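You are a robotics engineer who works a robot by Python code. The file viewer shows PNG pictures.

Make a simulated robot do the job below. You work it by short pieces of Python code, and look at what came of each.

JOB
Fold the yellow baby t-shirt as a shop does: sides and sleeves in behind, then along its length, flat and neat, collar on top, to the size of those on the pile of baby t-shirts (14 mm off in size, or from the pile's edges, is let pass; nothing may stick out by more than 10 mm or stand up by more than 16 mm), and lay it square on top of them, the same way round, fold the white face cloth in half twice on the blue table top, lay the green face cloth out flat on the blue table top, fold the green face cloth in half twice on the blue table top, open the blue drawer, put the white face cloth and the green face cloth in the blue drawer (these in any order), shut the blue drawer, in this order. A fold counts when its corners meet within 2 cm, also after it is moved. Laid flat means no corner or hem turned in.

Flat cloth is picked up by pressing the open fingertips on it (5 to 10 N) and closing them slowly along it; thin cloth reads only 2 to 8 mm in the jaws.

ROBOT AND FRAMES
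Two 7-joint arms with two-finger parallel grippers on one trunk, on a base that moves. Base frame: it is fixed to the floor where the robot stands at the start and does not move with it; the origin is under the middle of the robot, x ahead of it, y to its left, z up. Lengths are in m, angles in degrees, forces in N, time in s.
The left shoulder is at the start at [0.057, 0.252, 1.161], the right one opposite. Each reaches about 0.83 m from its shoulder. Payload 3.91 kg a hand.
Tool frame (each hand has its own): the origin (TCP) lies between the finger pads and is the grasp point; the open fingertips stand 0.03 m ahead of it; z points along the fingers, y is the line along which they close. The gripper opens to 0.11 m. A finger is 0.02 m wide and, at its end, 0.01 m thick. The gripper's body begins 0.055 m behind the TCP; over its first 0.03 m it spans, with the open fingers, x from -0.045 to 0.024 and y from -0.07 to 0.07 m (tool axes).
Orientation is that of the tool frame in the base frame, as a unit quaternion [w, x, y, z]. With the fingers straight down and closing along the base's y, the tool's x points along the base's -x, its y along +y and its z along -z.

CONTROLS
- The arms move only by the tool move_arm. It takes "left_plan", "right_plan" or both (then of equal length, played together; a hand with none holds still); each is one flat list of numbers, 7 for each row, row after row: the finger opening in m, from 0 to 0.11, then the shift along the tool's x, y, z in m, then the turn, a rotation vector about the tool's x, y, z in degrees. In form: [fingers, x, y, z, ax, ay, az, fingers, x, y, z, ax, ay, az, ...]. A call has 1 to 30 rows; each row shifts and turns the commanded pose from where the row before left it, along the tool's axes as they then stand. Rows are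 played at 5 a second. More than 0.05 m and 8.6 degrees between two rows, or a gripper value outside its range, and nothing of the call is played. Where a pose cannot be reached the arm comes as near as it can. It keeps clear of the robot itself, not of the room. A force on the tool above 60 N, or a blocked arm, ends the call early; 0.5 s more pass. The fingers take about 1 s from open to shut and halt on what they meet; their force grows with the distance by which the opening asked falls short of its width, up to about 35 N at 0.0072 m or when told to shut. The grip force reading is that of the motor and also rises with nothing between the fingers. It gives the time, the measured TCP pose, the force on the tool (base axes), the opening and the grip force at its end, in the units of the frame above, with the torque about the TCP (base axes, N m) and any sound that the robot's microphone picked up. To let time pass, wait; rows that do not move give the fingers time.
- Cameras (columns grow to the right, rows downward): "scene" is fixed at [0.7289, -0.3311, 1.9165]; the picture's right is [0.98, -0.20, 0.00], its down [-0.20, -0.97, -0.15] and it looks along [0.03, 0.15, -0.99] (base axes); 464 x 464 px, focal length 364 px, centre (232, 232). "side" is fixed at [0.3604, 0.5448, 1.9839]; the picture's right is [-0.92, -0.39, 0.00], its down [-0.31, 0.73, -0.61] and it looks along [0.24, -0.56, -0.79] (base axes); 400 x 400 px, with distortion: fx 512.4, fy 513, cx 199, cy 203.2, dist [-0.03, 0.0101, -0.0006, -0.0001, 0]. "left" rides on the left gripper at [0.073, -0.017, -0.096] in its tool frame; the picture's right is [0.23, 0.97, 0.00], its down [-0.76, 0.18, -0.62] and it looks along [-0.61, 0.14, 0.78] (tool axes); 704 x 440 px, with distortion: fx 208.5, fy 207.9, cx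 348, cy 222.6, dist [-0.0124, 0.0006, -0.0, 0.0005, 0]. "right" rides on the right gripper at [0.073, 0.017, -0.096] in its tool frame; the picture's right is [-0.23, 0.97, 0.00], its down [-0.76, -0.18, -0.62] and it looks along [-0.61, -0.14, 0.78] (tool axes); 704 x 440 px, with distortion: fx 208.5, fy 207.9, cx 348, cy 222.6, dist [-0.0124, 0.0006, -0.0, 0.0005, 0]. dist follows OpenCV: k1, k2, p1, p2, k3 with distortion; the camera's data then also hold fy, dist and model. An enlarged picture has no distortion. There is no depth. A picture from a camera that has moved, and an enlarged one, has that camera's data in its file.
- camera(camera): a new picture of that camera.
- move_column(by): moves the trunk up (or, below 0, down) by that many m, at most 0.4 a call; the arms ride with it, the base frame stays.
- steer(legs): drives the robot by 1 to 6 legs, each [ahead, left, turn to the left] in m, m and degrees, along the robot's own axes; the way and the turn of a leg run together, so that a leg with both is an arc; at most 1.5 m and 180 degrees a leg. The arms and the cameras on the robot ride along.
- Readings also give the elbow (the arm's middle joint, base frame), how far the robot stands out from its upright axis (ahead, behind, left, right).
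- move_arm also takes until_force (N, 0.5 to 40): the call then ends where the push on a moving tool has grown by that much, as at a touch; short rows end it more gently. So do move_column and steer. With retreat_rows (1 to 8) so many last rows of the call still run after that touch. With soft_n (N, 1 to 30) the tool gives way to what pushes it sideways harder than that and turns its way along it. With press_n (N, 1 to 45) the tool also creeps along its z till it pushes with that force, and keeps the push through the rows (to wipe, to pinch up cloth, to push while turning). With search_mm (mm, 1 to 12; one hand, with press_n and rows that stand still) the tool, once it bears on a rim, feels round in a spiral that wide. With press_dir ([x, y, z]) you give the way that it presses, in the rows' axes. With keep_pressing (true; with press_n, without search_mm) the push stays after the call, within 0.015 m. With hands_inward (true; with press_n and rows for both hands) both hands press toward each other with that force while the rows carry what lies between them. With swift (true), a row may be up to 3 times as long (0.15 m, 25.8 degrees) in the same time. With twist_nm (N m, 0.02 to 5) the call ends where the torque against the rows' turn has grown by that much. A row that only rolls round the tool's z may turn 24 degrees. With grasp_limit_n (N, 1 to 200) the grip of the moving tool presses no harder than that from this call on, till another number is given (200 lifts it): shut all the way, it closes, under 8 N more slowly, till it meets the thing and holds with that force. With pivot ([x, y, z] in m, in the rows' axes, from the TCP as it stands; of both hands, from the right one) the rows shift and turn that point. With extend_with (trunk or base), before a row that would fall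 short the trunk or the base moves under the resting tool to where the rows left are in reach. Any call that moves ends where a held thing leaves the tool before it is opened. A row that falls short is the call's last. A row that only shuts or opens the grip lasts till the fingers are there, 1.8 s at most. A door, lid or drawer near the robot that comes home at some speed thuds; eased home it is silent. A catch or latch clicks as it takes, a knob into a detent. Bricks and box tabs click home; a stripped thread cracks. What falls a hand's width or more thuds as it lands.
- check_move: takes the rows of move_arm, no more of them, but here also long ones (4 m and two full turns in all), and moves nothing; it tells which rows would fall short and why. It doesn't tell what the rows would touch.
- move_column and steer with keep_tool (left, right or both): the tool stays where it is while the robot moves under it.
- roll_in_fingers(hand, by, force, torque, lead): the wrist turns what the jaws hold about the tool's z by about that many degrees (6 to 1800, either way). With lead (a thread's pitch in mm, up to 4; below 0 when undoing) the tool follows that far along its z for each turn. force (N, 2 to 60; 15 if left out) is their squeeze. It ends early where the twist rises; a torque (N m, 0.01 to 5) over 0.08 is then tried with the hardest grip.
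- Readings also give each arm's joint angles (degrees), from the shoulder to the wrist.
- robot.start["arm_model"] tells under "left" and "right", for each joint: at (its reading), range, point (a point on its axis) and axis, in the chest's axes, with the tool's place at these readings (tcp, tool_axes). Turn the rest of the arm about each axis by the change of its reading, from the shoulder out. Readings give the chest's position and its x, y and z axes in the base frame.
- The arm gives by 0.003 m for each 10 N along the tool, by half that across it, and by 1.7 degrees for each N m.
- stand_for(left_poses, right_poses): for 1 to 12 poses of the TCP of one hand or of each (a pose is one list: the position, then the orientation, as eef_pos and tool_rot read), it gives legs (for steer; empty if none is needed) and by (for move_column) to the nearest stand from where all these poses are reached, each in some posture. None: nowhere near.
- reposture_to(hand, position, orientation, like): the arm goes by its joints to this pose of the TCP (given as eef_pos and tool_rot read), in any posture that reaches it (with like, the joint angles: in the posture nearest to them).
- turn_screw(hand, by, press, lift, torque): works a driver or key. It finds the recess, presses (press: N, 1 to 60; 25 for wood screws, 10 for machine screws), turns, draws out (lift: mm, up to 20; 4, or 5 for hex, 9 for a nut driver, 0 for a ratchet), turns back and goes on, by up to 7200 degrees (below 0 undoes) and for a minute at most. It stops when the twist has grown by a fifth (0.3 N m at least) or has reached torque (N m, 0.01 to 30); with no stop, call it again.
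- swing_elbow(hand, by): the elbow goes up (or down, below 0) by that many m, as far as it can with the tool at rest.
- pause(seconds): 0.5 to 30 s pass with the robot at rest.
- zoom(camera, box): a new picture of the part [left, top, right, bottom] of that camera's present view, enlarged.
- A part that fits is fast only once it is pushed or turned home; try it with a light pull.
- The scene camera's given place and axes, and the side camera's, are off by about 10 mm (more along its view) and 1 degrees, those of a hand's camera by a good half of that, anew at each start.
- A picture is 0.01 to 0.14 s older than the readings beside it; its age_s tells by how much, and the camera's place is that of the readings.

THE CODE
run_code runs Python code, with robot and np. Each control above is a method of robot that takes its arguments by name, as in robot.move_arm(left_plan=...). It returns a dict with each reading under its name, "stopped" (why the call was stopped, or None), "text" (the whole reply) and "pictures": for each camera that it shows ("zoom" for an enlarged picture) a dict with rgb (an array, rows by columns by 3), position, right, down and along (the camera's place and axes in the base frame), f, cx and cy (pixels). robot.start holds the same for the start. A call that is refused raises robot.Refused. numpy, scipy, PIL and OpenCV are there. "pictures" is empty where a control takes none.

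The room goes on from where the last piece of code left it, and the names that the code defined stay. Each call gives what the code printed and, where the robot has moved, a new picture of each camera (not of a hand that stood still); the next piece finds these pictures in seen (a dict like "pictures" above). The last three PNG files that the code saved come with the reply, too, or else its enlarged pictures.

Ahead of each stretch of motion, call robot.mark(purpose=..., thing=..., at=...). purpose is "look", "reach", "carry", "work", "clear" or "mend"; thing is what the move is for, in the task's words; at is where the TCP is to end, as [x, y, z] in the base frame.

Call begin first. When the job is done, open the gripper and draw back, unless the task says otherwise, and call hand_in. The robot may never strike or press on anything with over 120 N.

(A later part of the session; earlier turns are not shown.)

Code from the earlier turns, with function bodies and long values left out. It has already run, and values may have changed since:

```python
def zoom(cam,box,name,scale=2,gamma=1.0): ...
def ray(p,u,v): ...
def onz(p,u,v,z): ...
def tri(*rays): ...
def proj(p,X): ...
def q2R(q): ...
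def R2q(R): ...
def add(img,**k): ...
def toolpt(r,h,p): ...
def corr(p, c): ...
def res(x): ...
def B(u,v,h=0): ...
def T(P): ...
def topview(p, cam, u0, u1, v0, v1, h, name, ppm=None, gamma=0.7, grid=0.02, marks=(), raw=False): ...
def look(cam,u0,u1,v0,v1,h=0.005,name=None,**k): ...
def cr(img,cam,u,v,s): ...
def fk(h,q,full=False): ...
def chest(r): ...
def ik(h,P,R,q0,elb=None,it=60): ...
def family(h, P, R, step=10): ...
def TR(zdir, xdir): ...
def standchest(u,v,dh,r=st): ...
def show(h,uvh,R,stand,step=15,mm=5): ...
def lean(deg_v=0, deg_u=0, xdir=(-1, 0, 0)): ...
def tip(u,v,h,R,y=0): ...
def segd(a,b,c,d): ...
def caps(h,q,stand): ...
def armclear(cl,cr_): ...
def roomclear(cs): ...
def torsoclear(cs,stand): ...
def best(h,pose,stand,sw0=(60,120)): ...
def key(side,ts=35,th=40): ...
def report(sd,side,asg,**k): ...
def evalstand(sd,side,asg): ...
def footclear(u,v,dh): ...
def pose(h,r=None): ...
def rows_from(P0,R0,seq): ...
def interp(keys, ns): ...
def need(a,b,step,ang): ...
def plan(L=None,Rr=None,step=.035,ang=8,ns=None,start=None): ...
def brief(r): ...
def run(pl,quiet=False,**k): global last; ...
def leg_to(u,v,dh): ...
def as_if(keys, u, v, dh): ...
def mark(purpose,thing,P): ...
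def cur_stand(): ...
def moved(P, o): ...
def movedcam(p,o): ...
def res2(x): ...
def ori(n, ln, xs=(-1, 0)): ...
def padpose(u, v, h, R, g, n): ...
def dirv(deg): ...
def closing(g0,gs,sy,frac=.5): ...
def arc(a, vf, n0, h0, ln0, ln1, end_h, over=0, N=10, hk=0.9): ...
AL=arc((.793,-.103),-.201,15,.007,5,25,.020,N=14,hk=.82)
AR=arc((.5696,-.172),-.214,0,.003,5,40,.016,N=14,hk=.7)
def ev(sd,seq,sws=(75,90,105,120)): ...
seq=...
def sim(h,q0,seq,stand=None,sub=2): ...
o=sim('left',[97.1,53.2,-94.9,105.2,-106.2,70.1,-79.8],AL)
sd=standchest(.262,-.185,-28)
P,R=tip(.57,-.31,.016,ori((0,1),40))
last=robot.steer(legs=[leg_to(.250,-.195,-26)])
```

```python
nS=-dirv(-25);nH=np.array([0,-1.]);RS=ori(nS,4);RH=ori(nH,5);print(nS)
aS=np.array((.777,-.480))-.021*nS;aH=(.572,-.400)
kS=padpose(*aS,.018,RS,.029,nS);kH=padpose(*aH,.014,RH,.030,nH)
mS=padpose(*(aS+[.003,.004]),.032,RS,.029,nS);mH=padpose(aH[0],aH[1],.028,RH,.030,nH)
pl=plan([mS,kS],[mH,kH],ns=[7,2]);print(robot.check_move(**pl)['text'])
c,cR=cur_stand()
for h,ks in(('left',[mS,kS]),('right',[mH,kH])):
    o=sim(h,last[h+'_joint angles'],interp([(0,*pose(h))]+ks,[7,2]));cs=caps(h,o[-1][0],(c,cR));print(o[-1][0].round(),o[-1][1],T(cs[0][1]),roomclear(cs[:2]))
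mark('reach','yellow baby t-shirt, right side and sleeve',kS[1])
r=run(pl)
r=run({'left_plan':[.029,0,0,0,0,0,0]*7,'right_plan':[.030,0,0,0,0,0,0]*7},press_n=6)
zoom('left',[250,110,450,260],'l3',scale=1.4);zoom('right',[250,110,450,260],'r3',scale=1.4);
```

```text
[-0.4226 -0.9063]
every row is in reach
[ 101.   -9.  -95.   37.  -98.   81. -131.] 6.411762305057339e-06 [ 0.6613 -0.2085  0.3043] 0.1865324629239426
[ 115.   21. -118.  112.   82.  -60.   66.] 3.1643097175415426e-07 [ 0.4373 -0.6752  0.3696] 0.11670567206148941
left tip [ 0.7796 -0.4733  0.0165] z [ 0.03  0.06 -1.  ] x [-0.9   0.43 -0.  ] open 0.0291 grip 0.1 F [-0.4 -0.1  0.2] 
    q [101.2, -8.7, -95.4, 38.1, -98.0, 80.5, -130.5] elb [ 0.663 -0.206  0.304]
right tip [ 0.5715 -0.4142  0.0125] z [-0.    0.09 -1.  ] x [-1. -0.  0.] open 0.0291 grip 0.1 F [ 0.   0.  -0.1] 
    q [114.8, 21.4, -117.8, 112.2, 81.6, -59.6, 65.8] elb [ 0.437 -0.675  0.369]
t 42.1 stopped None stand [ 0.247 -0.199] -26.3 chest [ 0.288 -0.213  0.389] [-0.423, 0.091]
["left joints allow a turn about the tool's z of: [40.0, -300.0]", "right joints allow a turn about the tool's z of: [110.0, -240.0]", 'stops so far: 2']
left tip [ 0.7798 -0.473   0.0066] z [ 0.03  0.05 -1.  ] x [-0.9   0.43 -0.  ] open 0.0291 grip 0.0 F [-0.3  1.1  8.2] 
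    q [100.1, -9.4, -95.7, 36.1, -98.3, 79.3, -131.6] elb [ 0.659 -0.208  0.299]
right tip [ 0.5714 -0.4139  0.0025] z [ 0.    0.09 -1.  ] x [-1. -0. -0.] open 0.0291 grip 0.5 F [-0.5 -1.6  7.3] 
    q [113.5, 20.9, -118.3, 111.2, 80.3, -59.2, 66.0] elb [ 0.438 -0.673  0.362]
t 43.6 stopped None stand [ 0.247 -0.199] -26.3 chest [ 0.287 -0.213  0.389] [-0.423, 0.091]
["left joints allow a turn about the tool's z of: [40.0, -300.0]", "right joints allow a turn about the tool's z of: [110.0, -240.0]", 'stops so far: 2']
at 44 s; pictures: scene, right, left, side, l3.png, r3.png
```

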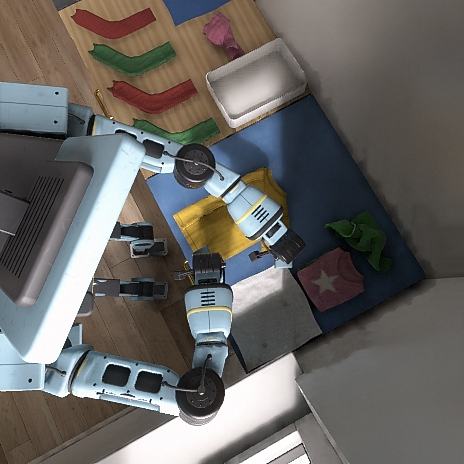

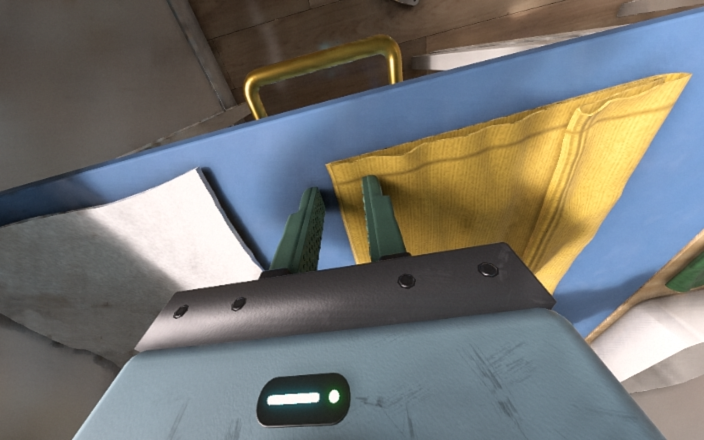

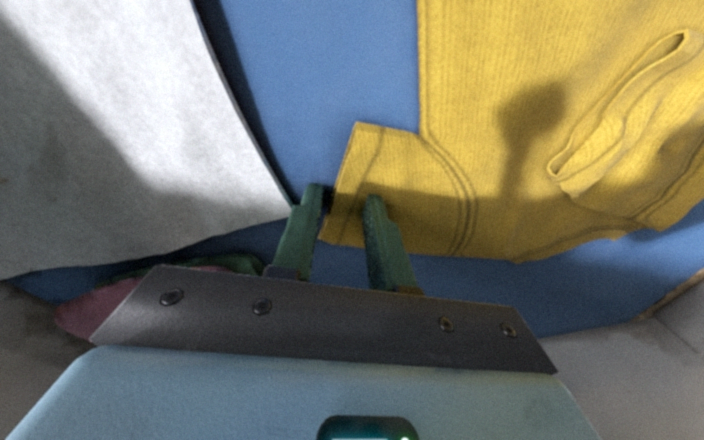

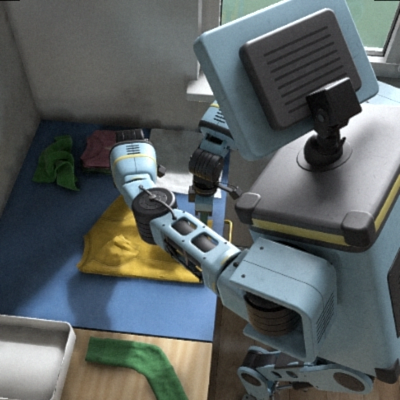

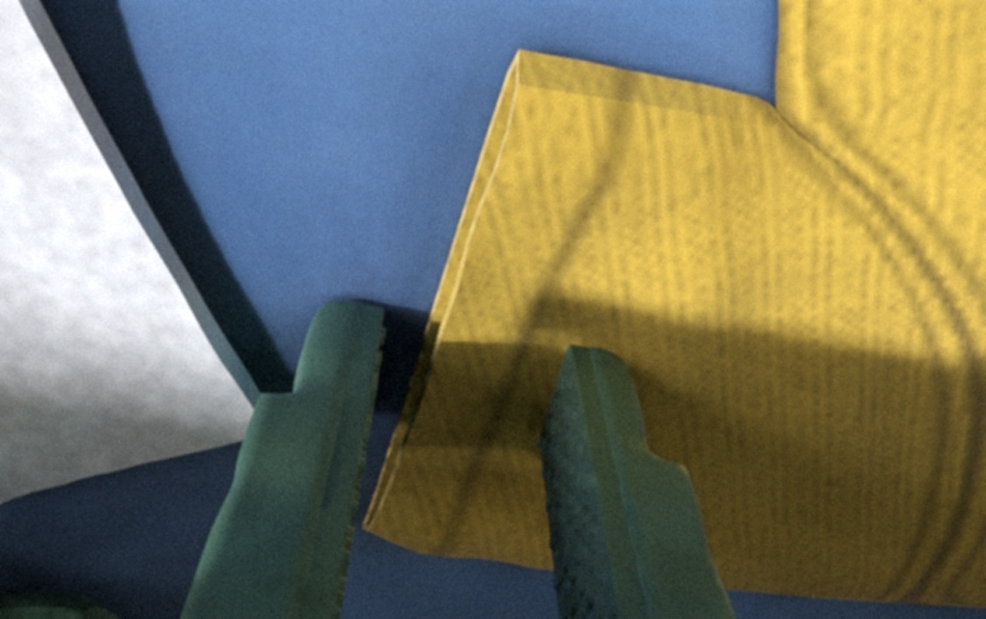

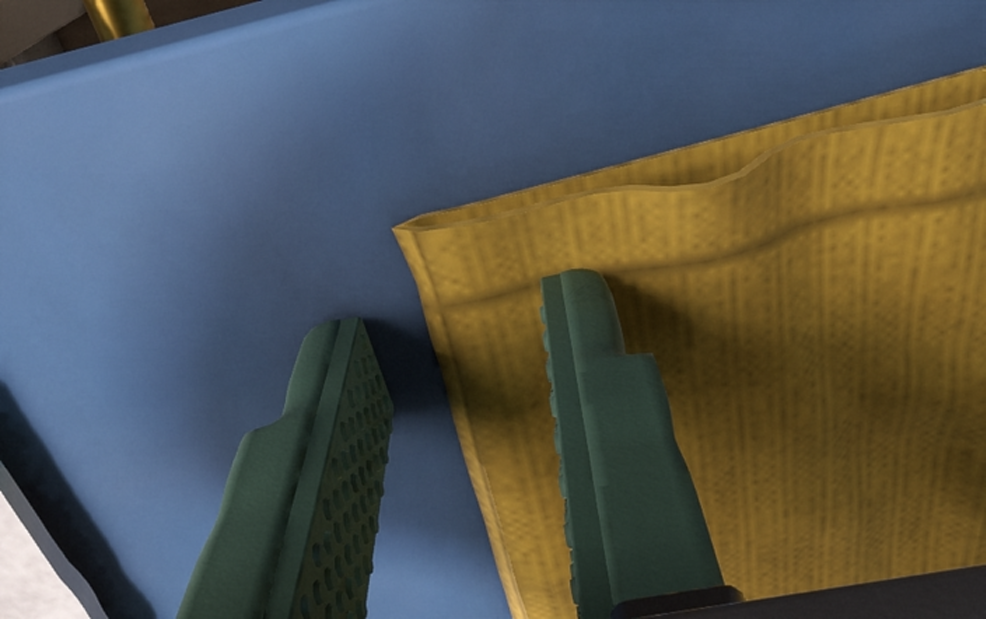

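```python
mark('work','yellow baby t-shirt, pinch right side and sleeve',pose('left')[0])
p2=closing(.029,[.025,.021,.017,.013,.009,.005,0],+1)
r=run({'left_plan':p2,'right_plan':p2},press_n=6)
zoom('left',[250,110,450,260],'l3',scale=1.4);zoom('right',[250,110,450,260],'r3',scale=1.4);look('scene',.52,.94,-.52,-.04,name='shirt');
```

```text
left tip [ 0.7846 -0.4639  0.0068] z [ 0.03  0.06 -1.  ] x [-0.91  0.42 -0.01] open 0.0039 grip 13.6 F [-0.7  0.2  6.3] 
    q [100.4, -7.2, -96.0, 39.3, -98.5, 79.6, -130.2] elb [ 0.667 -0.198  0.299]
right tip [ 0.5716 -0.4028  0.0026] z [ 0.    0.08 -1.  ] x [-1.  0. -0.] open 0.0028 grip 5.7 F [ 0.3 -1.4  5.6] 
    q [113.2, 19.4, -117.8, 111.2, 79.8, -59.8, 68.0] elb [ 0.445 -0.666  0.36 ]
t 50.0 stopped None stand [ 0.247 -0.199] -26.3 chest [ 0.287 -0.213  0.389] [-0.423, 0.091]
["left joints allow a turn about the tool's z of: [40.0, -300.0]", "right joints allow a turn about the tool's z of: [110.0, -240.0]", 'stops so far: 2']
at 50 s; pictures: scene, right, left, side, l3.png, r3.png, shirt.png
```

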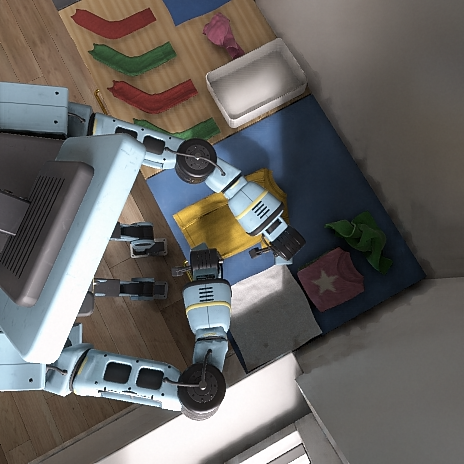

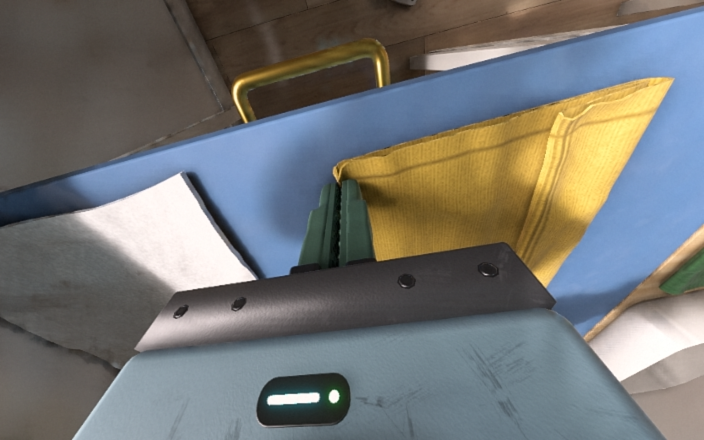

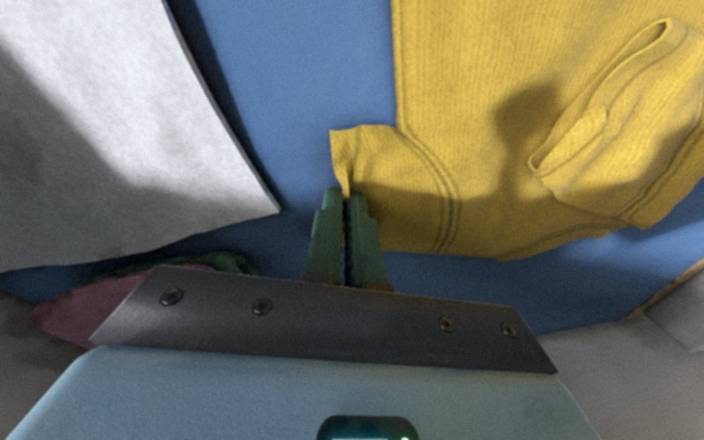

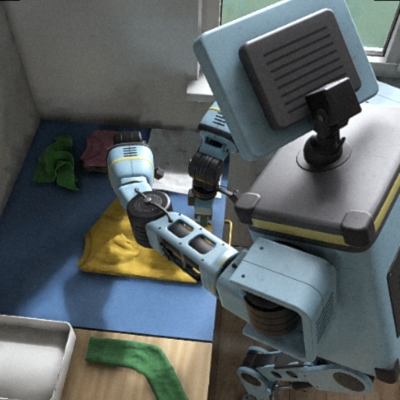

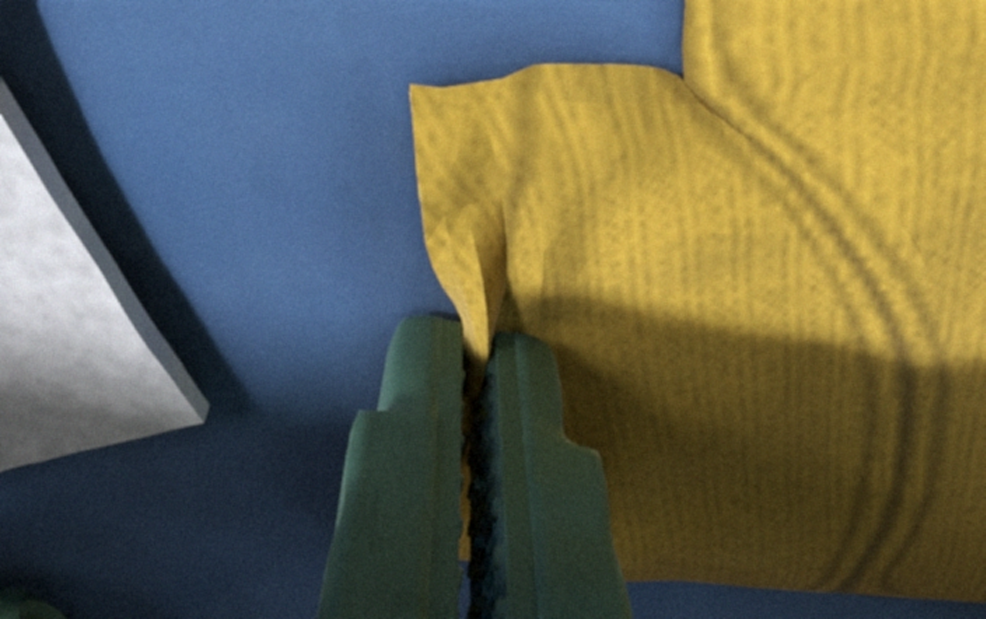

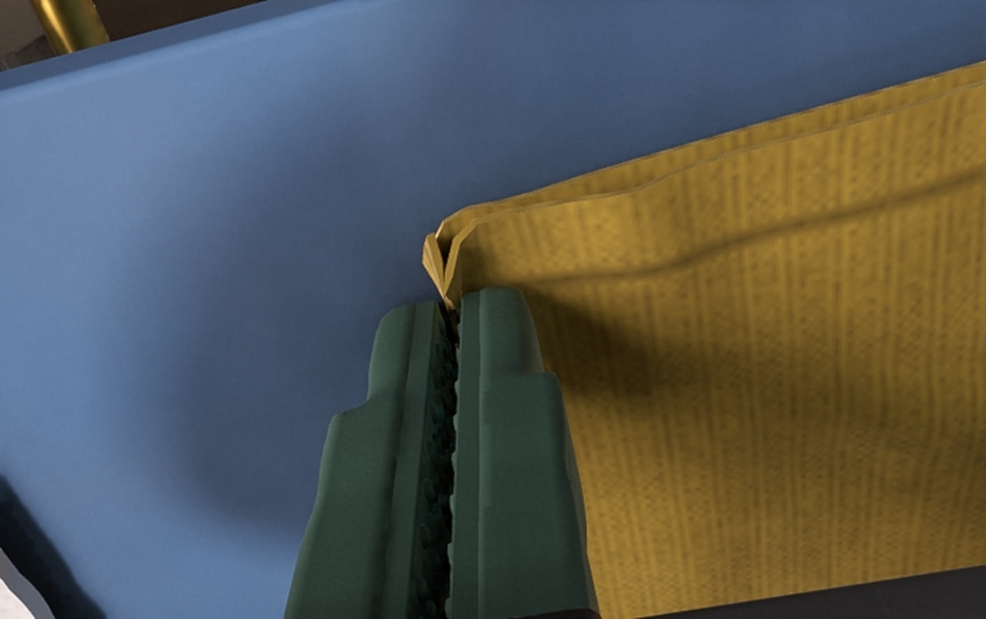

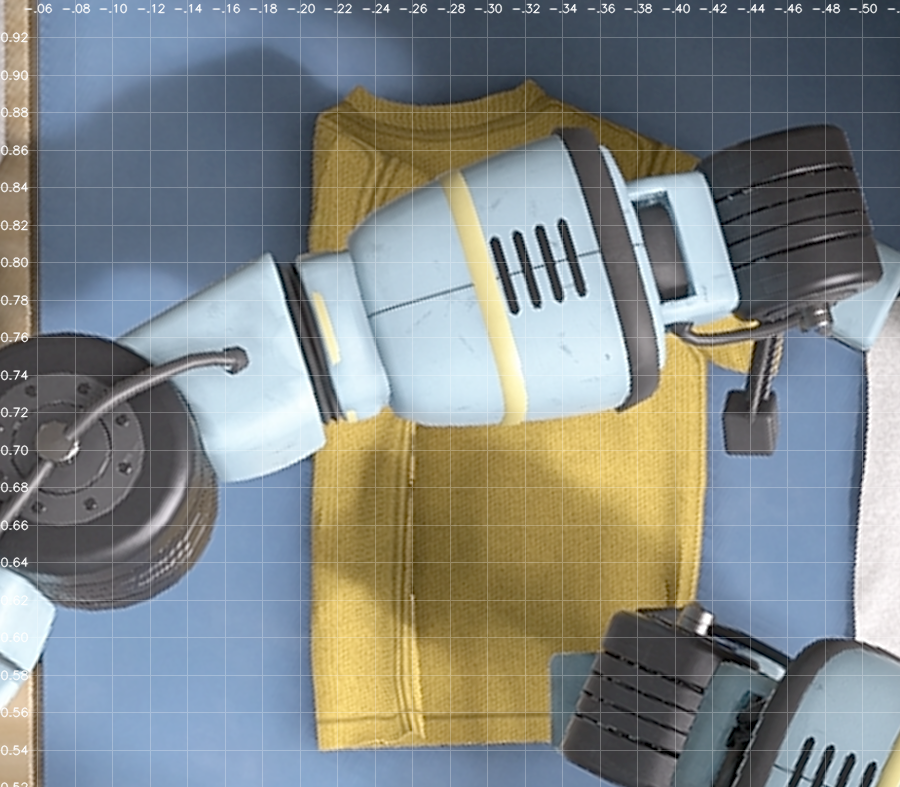

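```python
AL=arc((.7846,-.464),-.358,-25,.007,4,35,.029,N=16,hk=.8);AR=arc((.5716,-.403),-.352,0,.003,5,35,.016,N=16,hk=.72)
pl={'left_plan':rows_from(*pose('left'),AL),'right_plan':rows_from(*pose('right'),AR)}
t=robot.check_move(**pl)['text'];print(t)
c,cR=cur_stand();oL=sim('left',last['left_joint angles'],AL);oR=sim('right',last['right_joint angles'],AR)
cl=[round(armclear(caps('left',a[0],(c,cR)),caps('right',b[0],(c,cR))),3) for a,b in zip(oL,oR)];print(cl,oL[-1],oR[-1])
if t.startswith('every') and min(cl)>.01:
    mark('work','yellow baby t-shirt, fold right side in',AL[-1][1])
    r=run(pl)
    look('scene',.52,.94,-.52,-.04,name='shirt');zoom('left',[200,40,560,280],'l4',scale=1.4);zoom('right',[200,90,500,290],'r3',scale=1.4);
```

```text
every row is in reach
[np.float64(0.076), np.float64(0.078), np.float64(0.079), np.float64(0.08), np.float64(0.08), np.float64(0.078), np.float64(0.076), np.float64(0.074), np.float64(0.072), np.float64(0.07), np.float64(0.067), np.float64(0.065), np.float64(0.062), np.float64(0.059), np.float64(0.056), np.float64(0.052)] (array([  85.2883,   56.8437,  -86.7286,  116.7305, -131.6745,   47.1872,  -58.4508]), np.float64(8.443656504067189e-06)) (array([ 110.9286,  -23.    , -120.6862,   87.9991,   85.452 ,  -95.5246,   86.7617]), np.float64(0.00028440344572033474))
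left tip [ 0.7852 -0.2509  0.0271] z [ 0.24 -0.52 -0.82] x [-0.91 -0.42  0.01] open 0.0034 grip 12.0 F [-1.4 -0.3 -0.5] 
    q [83.4, 57.0, -84.8, 116.4, -131.0, 46.9, -60.1] elb [0.691 0.162 0.278]
right tip [ 0.5709 -0.3008  0.0141] z [ 0.   -0.57 -0.82] x [-1.   -0.01  0.  ] open 0.0028 grip 5.4 F [ 0.3 -0.1  0.1] 
    q [98.6, -17.4, -111.0, 88.3, 71.5, -108.5, 84.0] elb [ 0.513 -0.464  0.287]
t 54.4 stopped None stand [ 0.247 -0.199] -26.3 chest [ 0.288 -0.213  0.39 ] [-0.423, 0.091]
["left joints allow a turn about the tool's z of: [160.0, -300.0]", "right joints allow a turn about the tool's z of: [90.0, -10.0]", 'stops so far: 2']
at 54 s; pictures: scene, right, left, side, shirt.png, l4.png, r3.png
```

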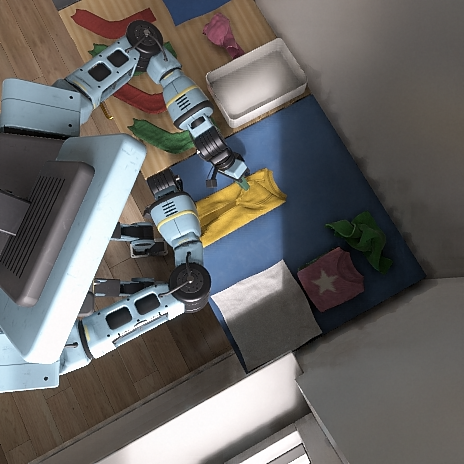

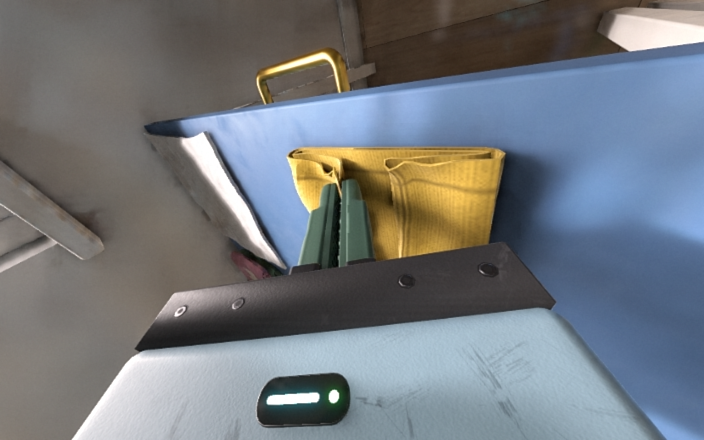

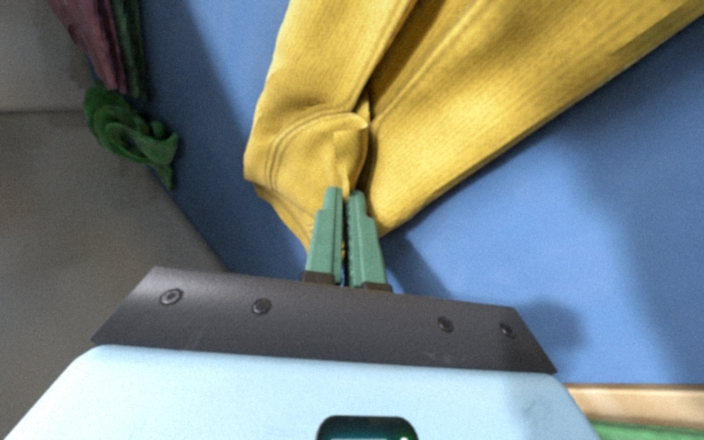

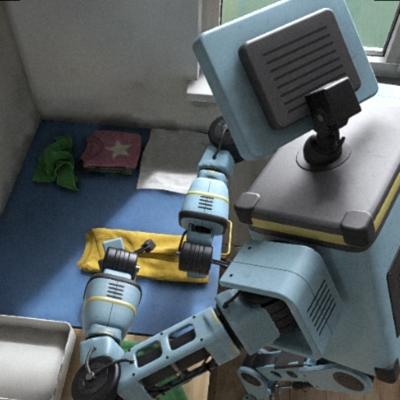

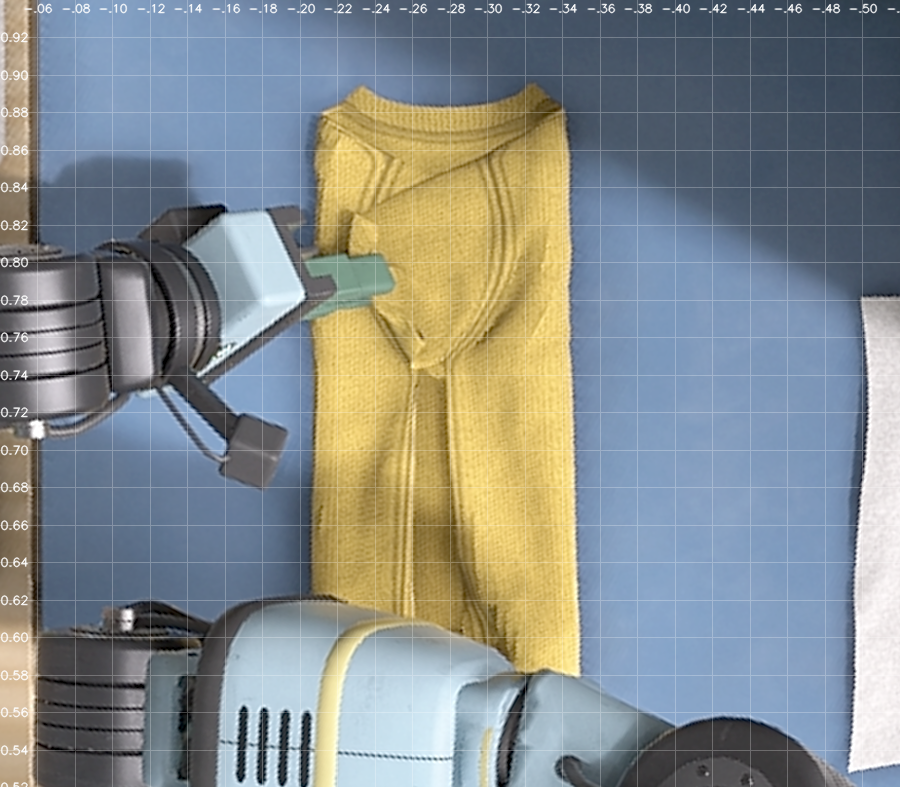

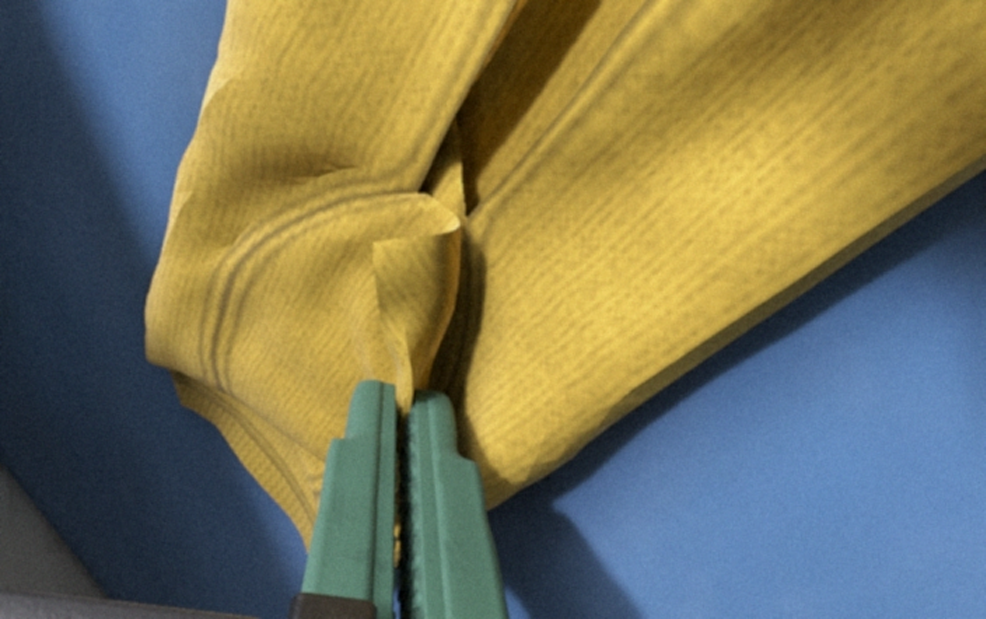

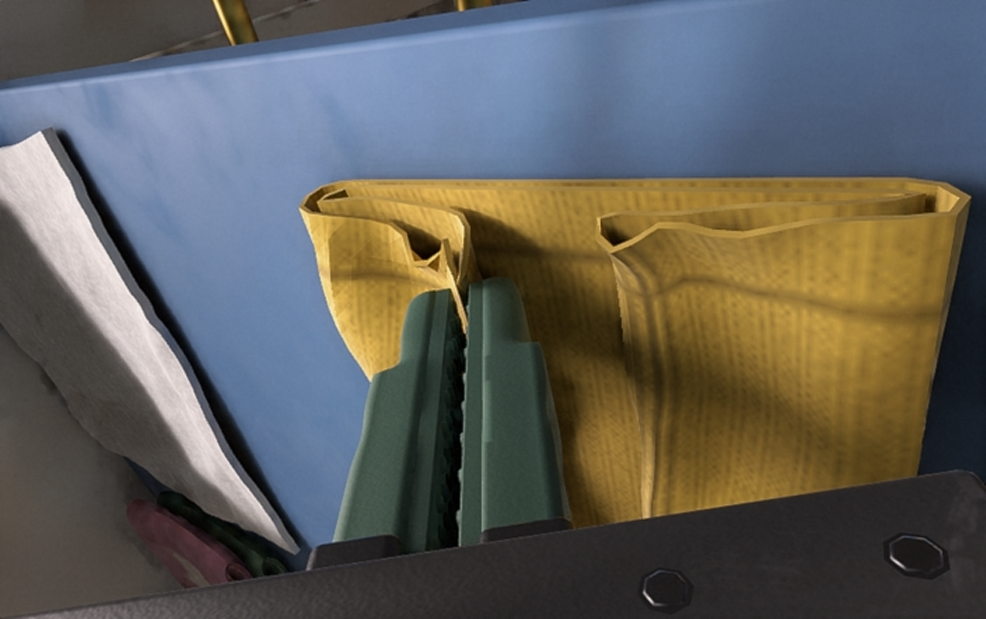

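```python
RSe=AL[-1][2];RHe=AR[-1][2]
KL=[(0,*tip(.785,-.272,.052,RSe)),(0,*tip(.785,-.300,.062,RSe)),(0,*tip(.785,-.284,.046,RSe)),(0,*tip(.785,-.272,.029,RSe))]
KR=[(0,*tip(.5712,-.307,.023,RHe)),(0,*tip(.5712,-.318,.028,RHe)),(0,*tip(.5712,-.311,.022,RHe)),(0,*tip(.5712,-.305,.015,RHe))]
mark('mend','yellow baby t-shirt, widen right fold',KL[-1][1])
r=run(plan(KL,KR,ns=[3,3,3,2]))
look('scene',.52,.94,-.52,-.04,name='shirt');zoom('left',[200,40,560,280],'l4',scale=1.4);zoom('right',[200,90,500,290],'r3',scale=1.4);
```

```text
left tip [ 0.7849 -0.2719  0.0279] z [ 0.24 -0.52 -0.82] x [-0.9  -0.43  0.  ] open 0.0034 grip 12.3 F [-1.7 -0.4 -0.3] 
    q [84.6, 53.2, -85.4, 114.8, -132.4, 49.4, -57.5] elb [0.7   0.142 0.273]
right tip [ 0.5722 -0.3048  0.0146] z [-0.   -0.57 -0.82] x [-1.  0.  0.] open 0.0028 grip 5.3 F [-0.2 -0.2 -0.1] 
    q [100.1, -17.5, -112.2, 88.1, 73.3, -107.1, 84.3] elb [ 0.515 -0.465  0.295]
t 57.2 stopped None stand [ 0.247 -0.199] -26.3 chest [ 0.287 -0.213  0.39 ] [-0.423, 0.091]
["left joints allow a turn about the tool's z of: [170.0, -300.0]", "right joints allow a turn about the tool's z of: [90.0, 0.0]", 'stops so far: 2']
at 57 s; pictures: scene, right, left, side, shirt.png, l4.png, r3.png
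```

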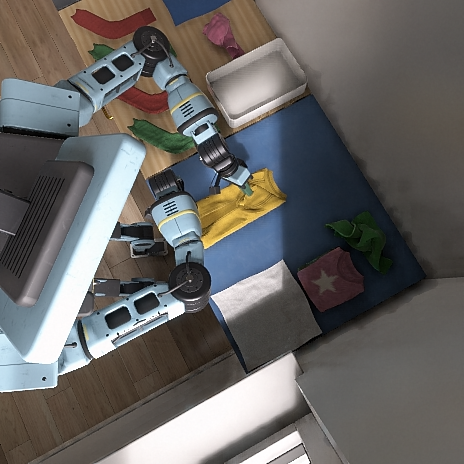

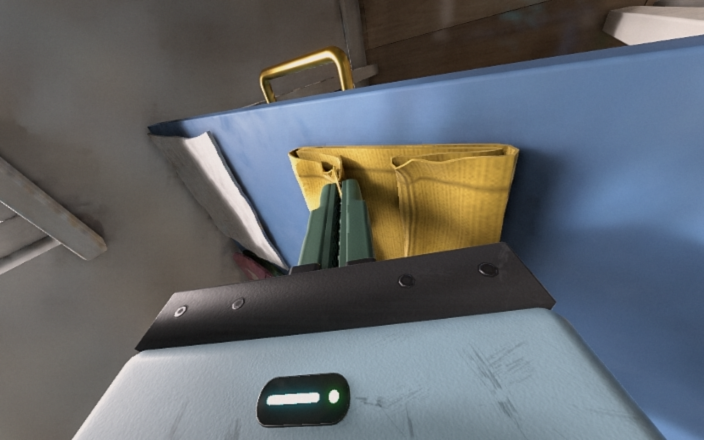

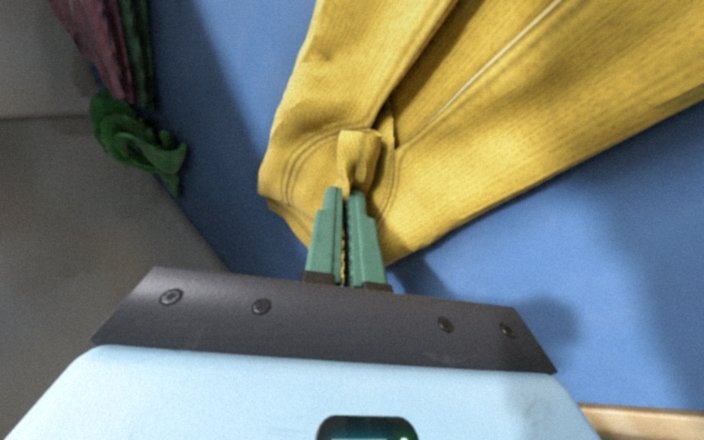

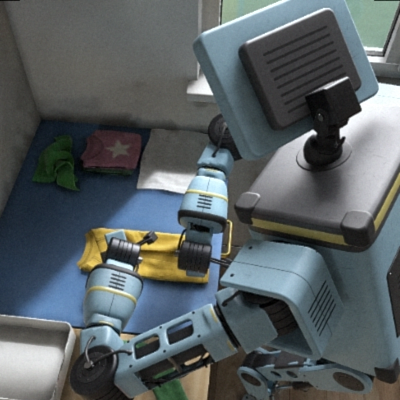

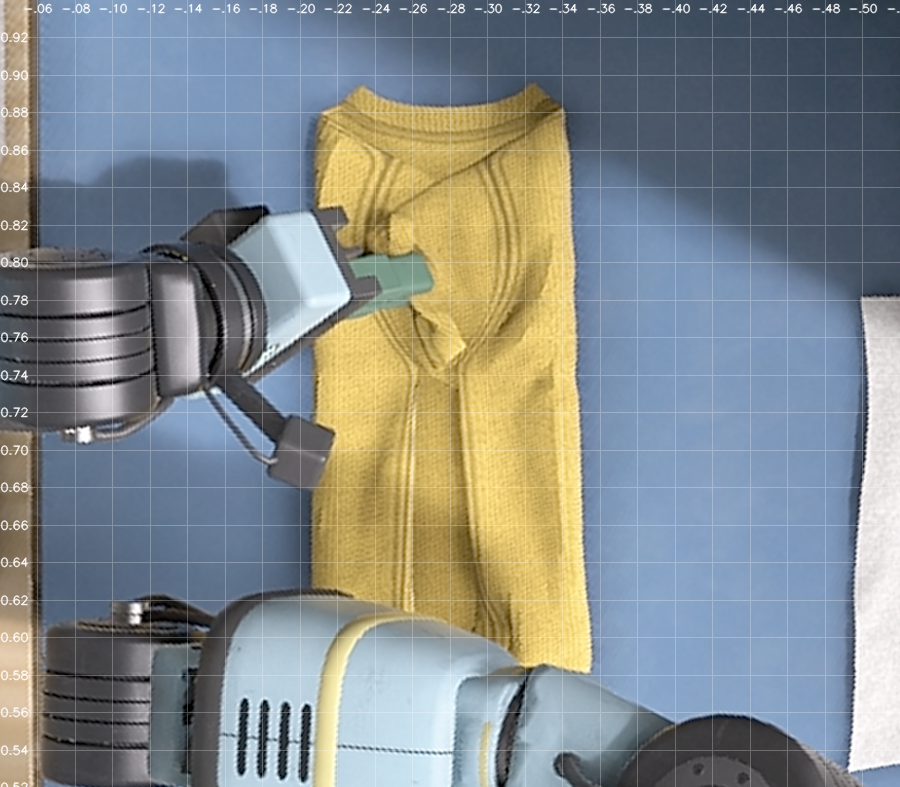

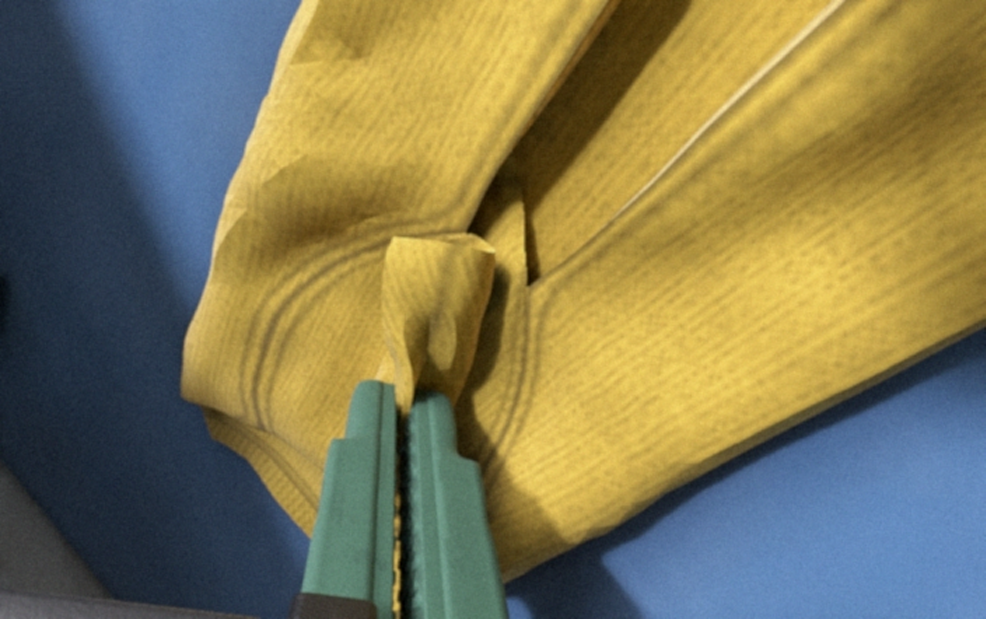

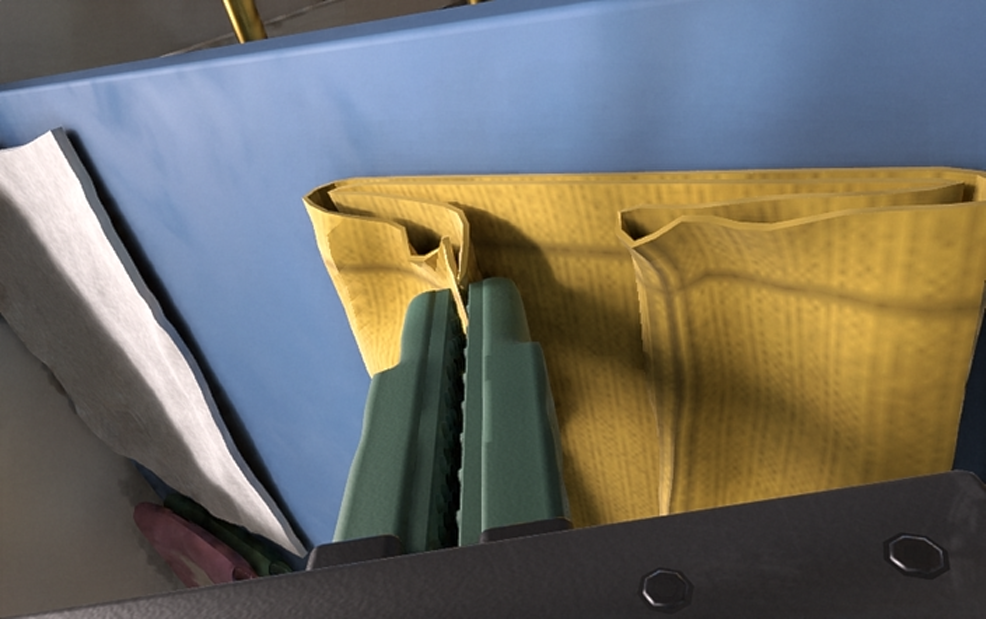

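```python
oS=lambda yaw,ln: ori(dirv(yaw),ln)
oH=lambda ln: ori((0,1),ln)
KL=[(0,*tip(.785,-.300,.075,oS(15,25))),(0,*tip(.785,-.365,.097,oS(0,12))),(0,*tip(.785,-.418,.088,oS(-10,3)))]
KR=[(0,*tip(.5715,-.320,.032,oH(30))),(0,*tip(.5715,-.345,.042,oH(20))),(0,*tip(.5715,-.368,.042,oH(12)))]
pl=plan(KL,KR,ns=[3,4,4]);print(robot.check_move(**pl)['text'])
mark('mend','yellow baby t-shirt, widen right fold',KL[-1][1])
r=run(pl)
look('scene',.52,.94,-.52,-.04,name='shirt');zoom('left',[200,40,560,280],'l4',scale=1.4);zoom('right',[200,90,500,290],'r3',scale=1.4);
```

```text
every row is in reach
left tip [ 0.785  -0.4182  0.0882] z [-0.01 -0.05 -1.  ] x [-0.98  0.18 -0.  ] open 0.0034 grip 12.1 F [0.1 0.4 0.1] 
    q [105.9, 11.8, -89.7, 69.7, -96.7, 83.2, -105.7] elb [ 0.726 -0.106  0.334]
right tip [ 0.5711 -0.3682  0.0428] z [ 0.   -0.21 -0.98] x [-1. -0. -0.] open 0.0028 grip 5.5 F [-0.1 -0.1  0. ] 
    q [106.4, 8.0, -104.7, 110.0, 74.4, -89.8, 78.2] elb [ 0.48  -0.609  0.328]
t 60.0 stopped None stand [ 0.247 -0.199] -26.3 chest [ 0.287 -0.213  0.39 ] [-0.423, 0.091]
["left joints allow a turn about the tool's z of: [60.0, -280.0]", "right joints allow a turn about the tool's z of: [100.0, -250.0]", 'stops so far: 2']
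at 60 s; pictures: scene, right, left, side, shirt.png, l4.png, r3.png
```

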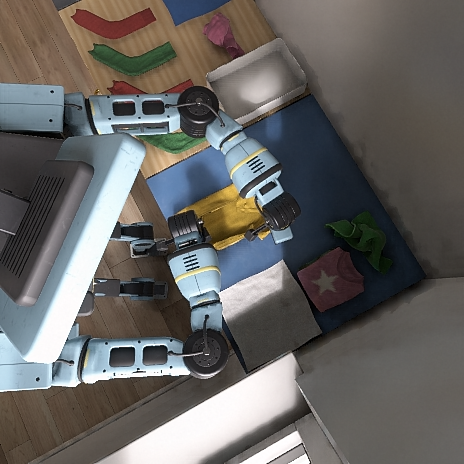

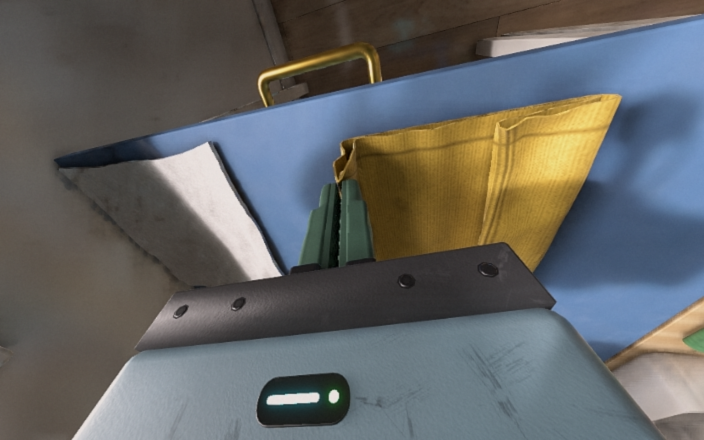

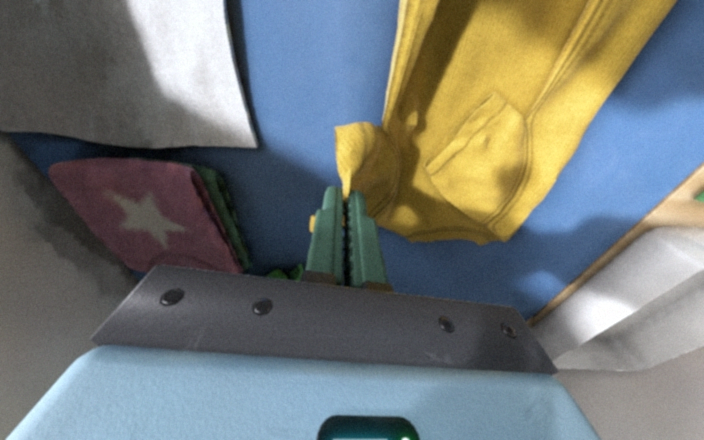

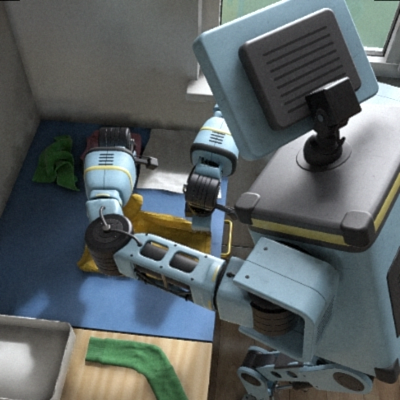

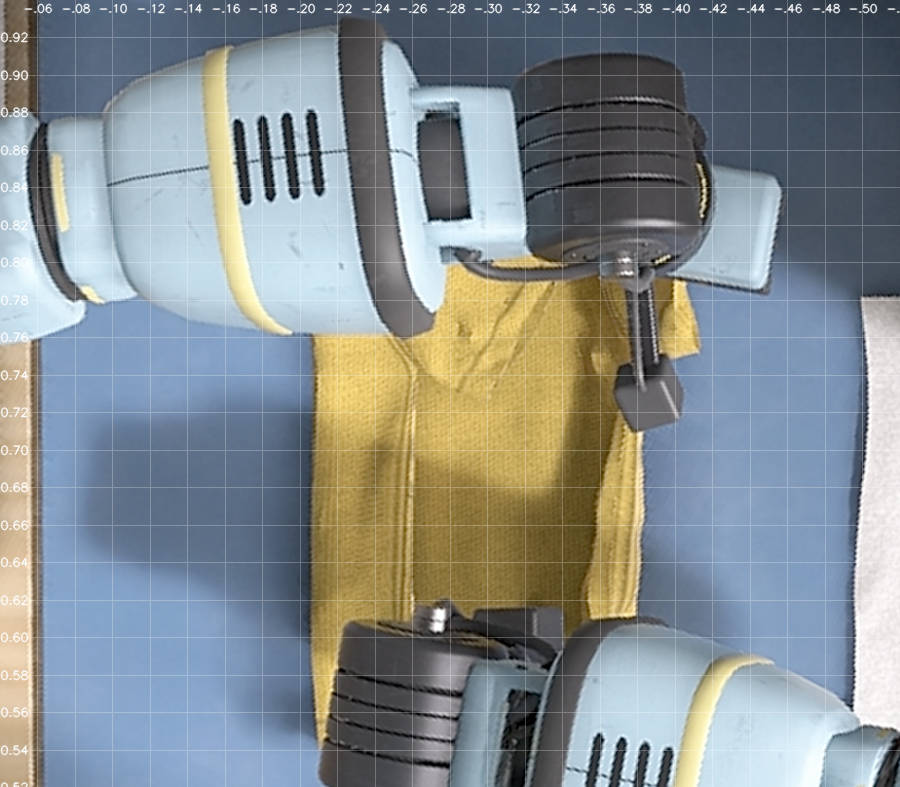

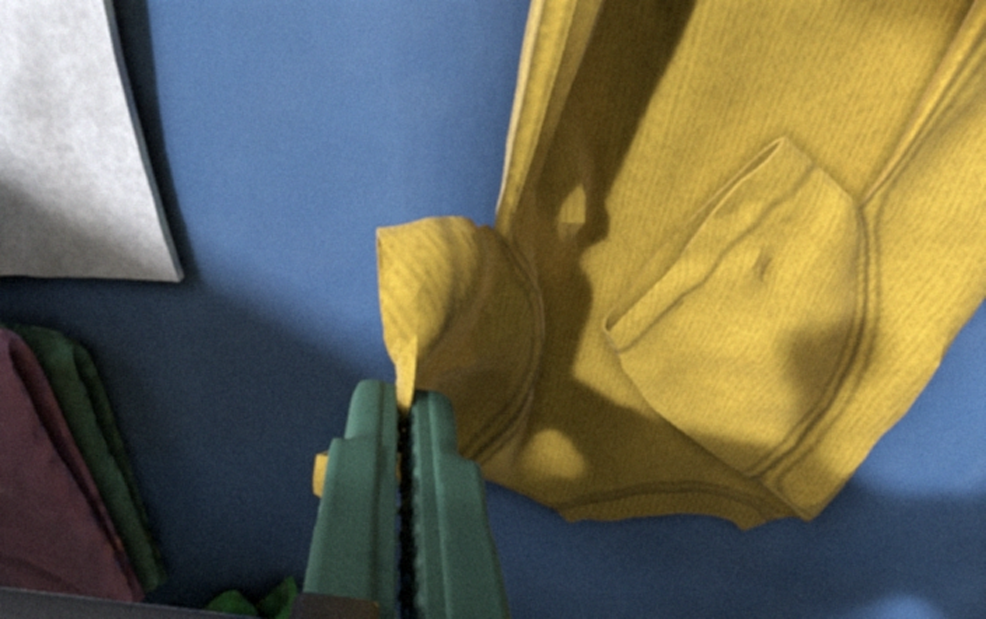

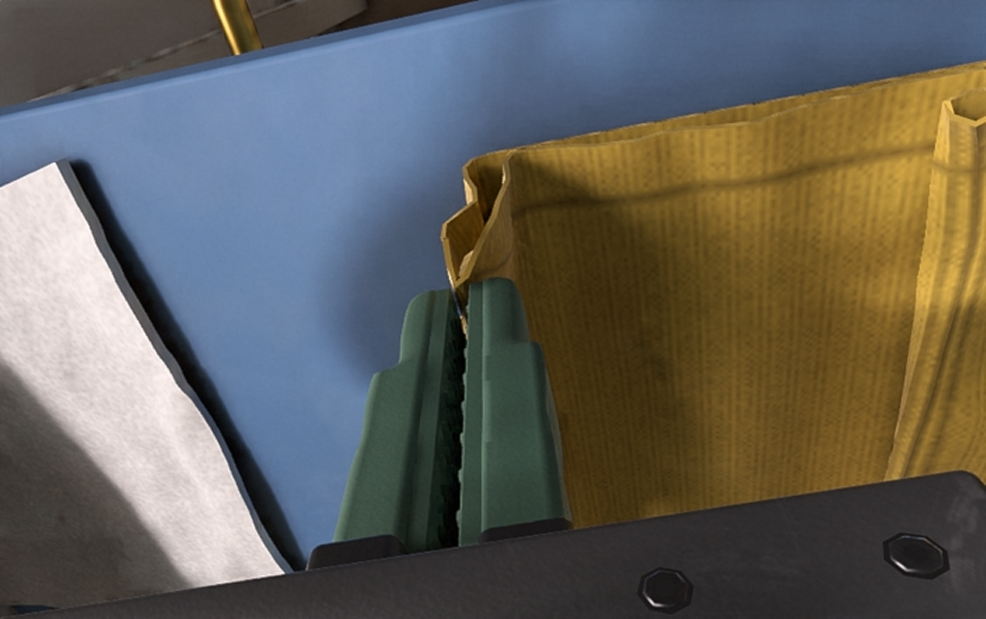

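```python
KL=[(0,*tip(.785,-.385,.080,oS(-3,10))),(0,*tip(.785,-.330,.064,oS(12,23))),(0,*tip(.785,-.280,.030,oS(22,35)))]
KR=[(0,*tip(.5715,-.350,.037,oH(18))),(0,*tip(.5715,-.328,.029,oH(27))),(0,*tip(.5715,-.305,.016,oH(35)))]
pl=plan(KL,KR,ns=[3,4,5]);print(robot.check_move(**pl)['text'])
mark('work','yellow baby t-shirt, fold right side in',KL[-1][1])
r=run(pl)
look('scene',.52,.94,-.52,-.04,name='shirt');zoom('left',[200,40,560,280],'l4',scale=1.4);zoom('right',[200,90,500,290],'r3',scale=1.4);
```

```text
every row is in reach
left tip [ 0.7838 -0.2807  0.0303] z [ 0.21 -0.54 -0.82] x [-0.93 -0.37  0.01] open 0.0031 grip 11.8 F [-1.8 -0.1  0. ] 
    q [85.8, 52.6, -86.0, 113.5, -129.0, 47.5, -62.3] elb [0.703 0.138 0.275]
right tip [ 0.5719 -0.3052  0.0159] z [-0.01 -0.58 -0.82] x [-1.    0.    0.01] open 0.0028 grip 5.6 F [ 0.4 -0.   0.4] 
    q [100.7, -17.6, -112.3, 88.3, 73.9, -107.0, 84.4] elb [ 0.516 -0.464  0.297]
t 63.5 stopped None stand [ 0.247 -0.199] -26.3 chest [ 0.288 -0.213  0.389] [-0.423, 0.091]
["left joints allow a turn about the tool's z of: [160.0, -300.0]", "right joints allow a turn about the tool's z of: [90.0, 0.0]", 'stops so far: 2']
at 63 s; pictures: scene, right, left, side, shirt.png, l4.png, r3.png
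```

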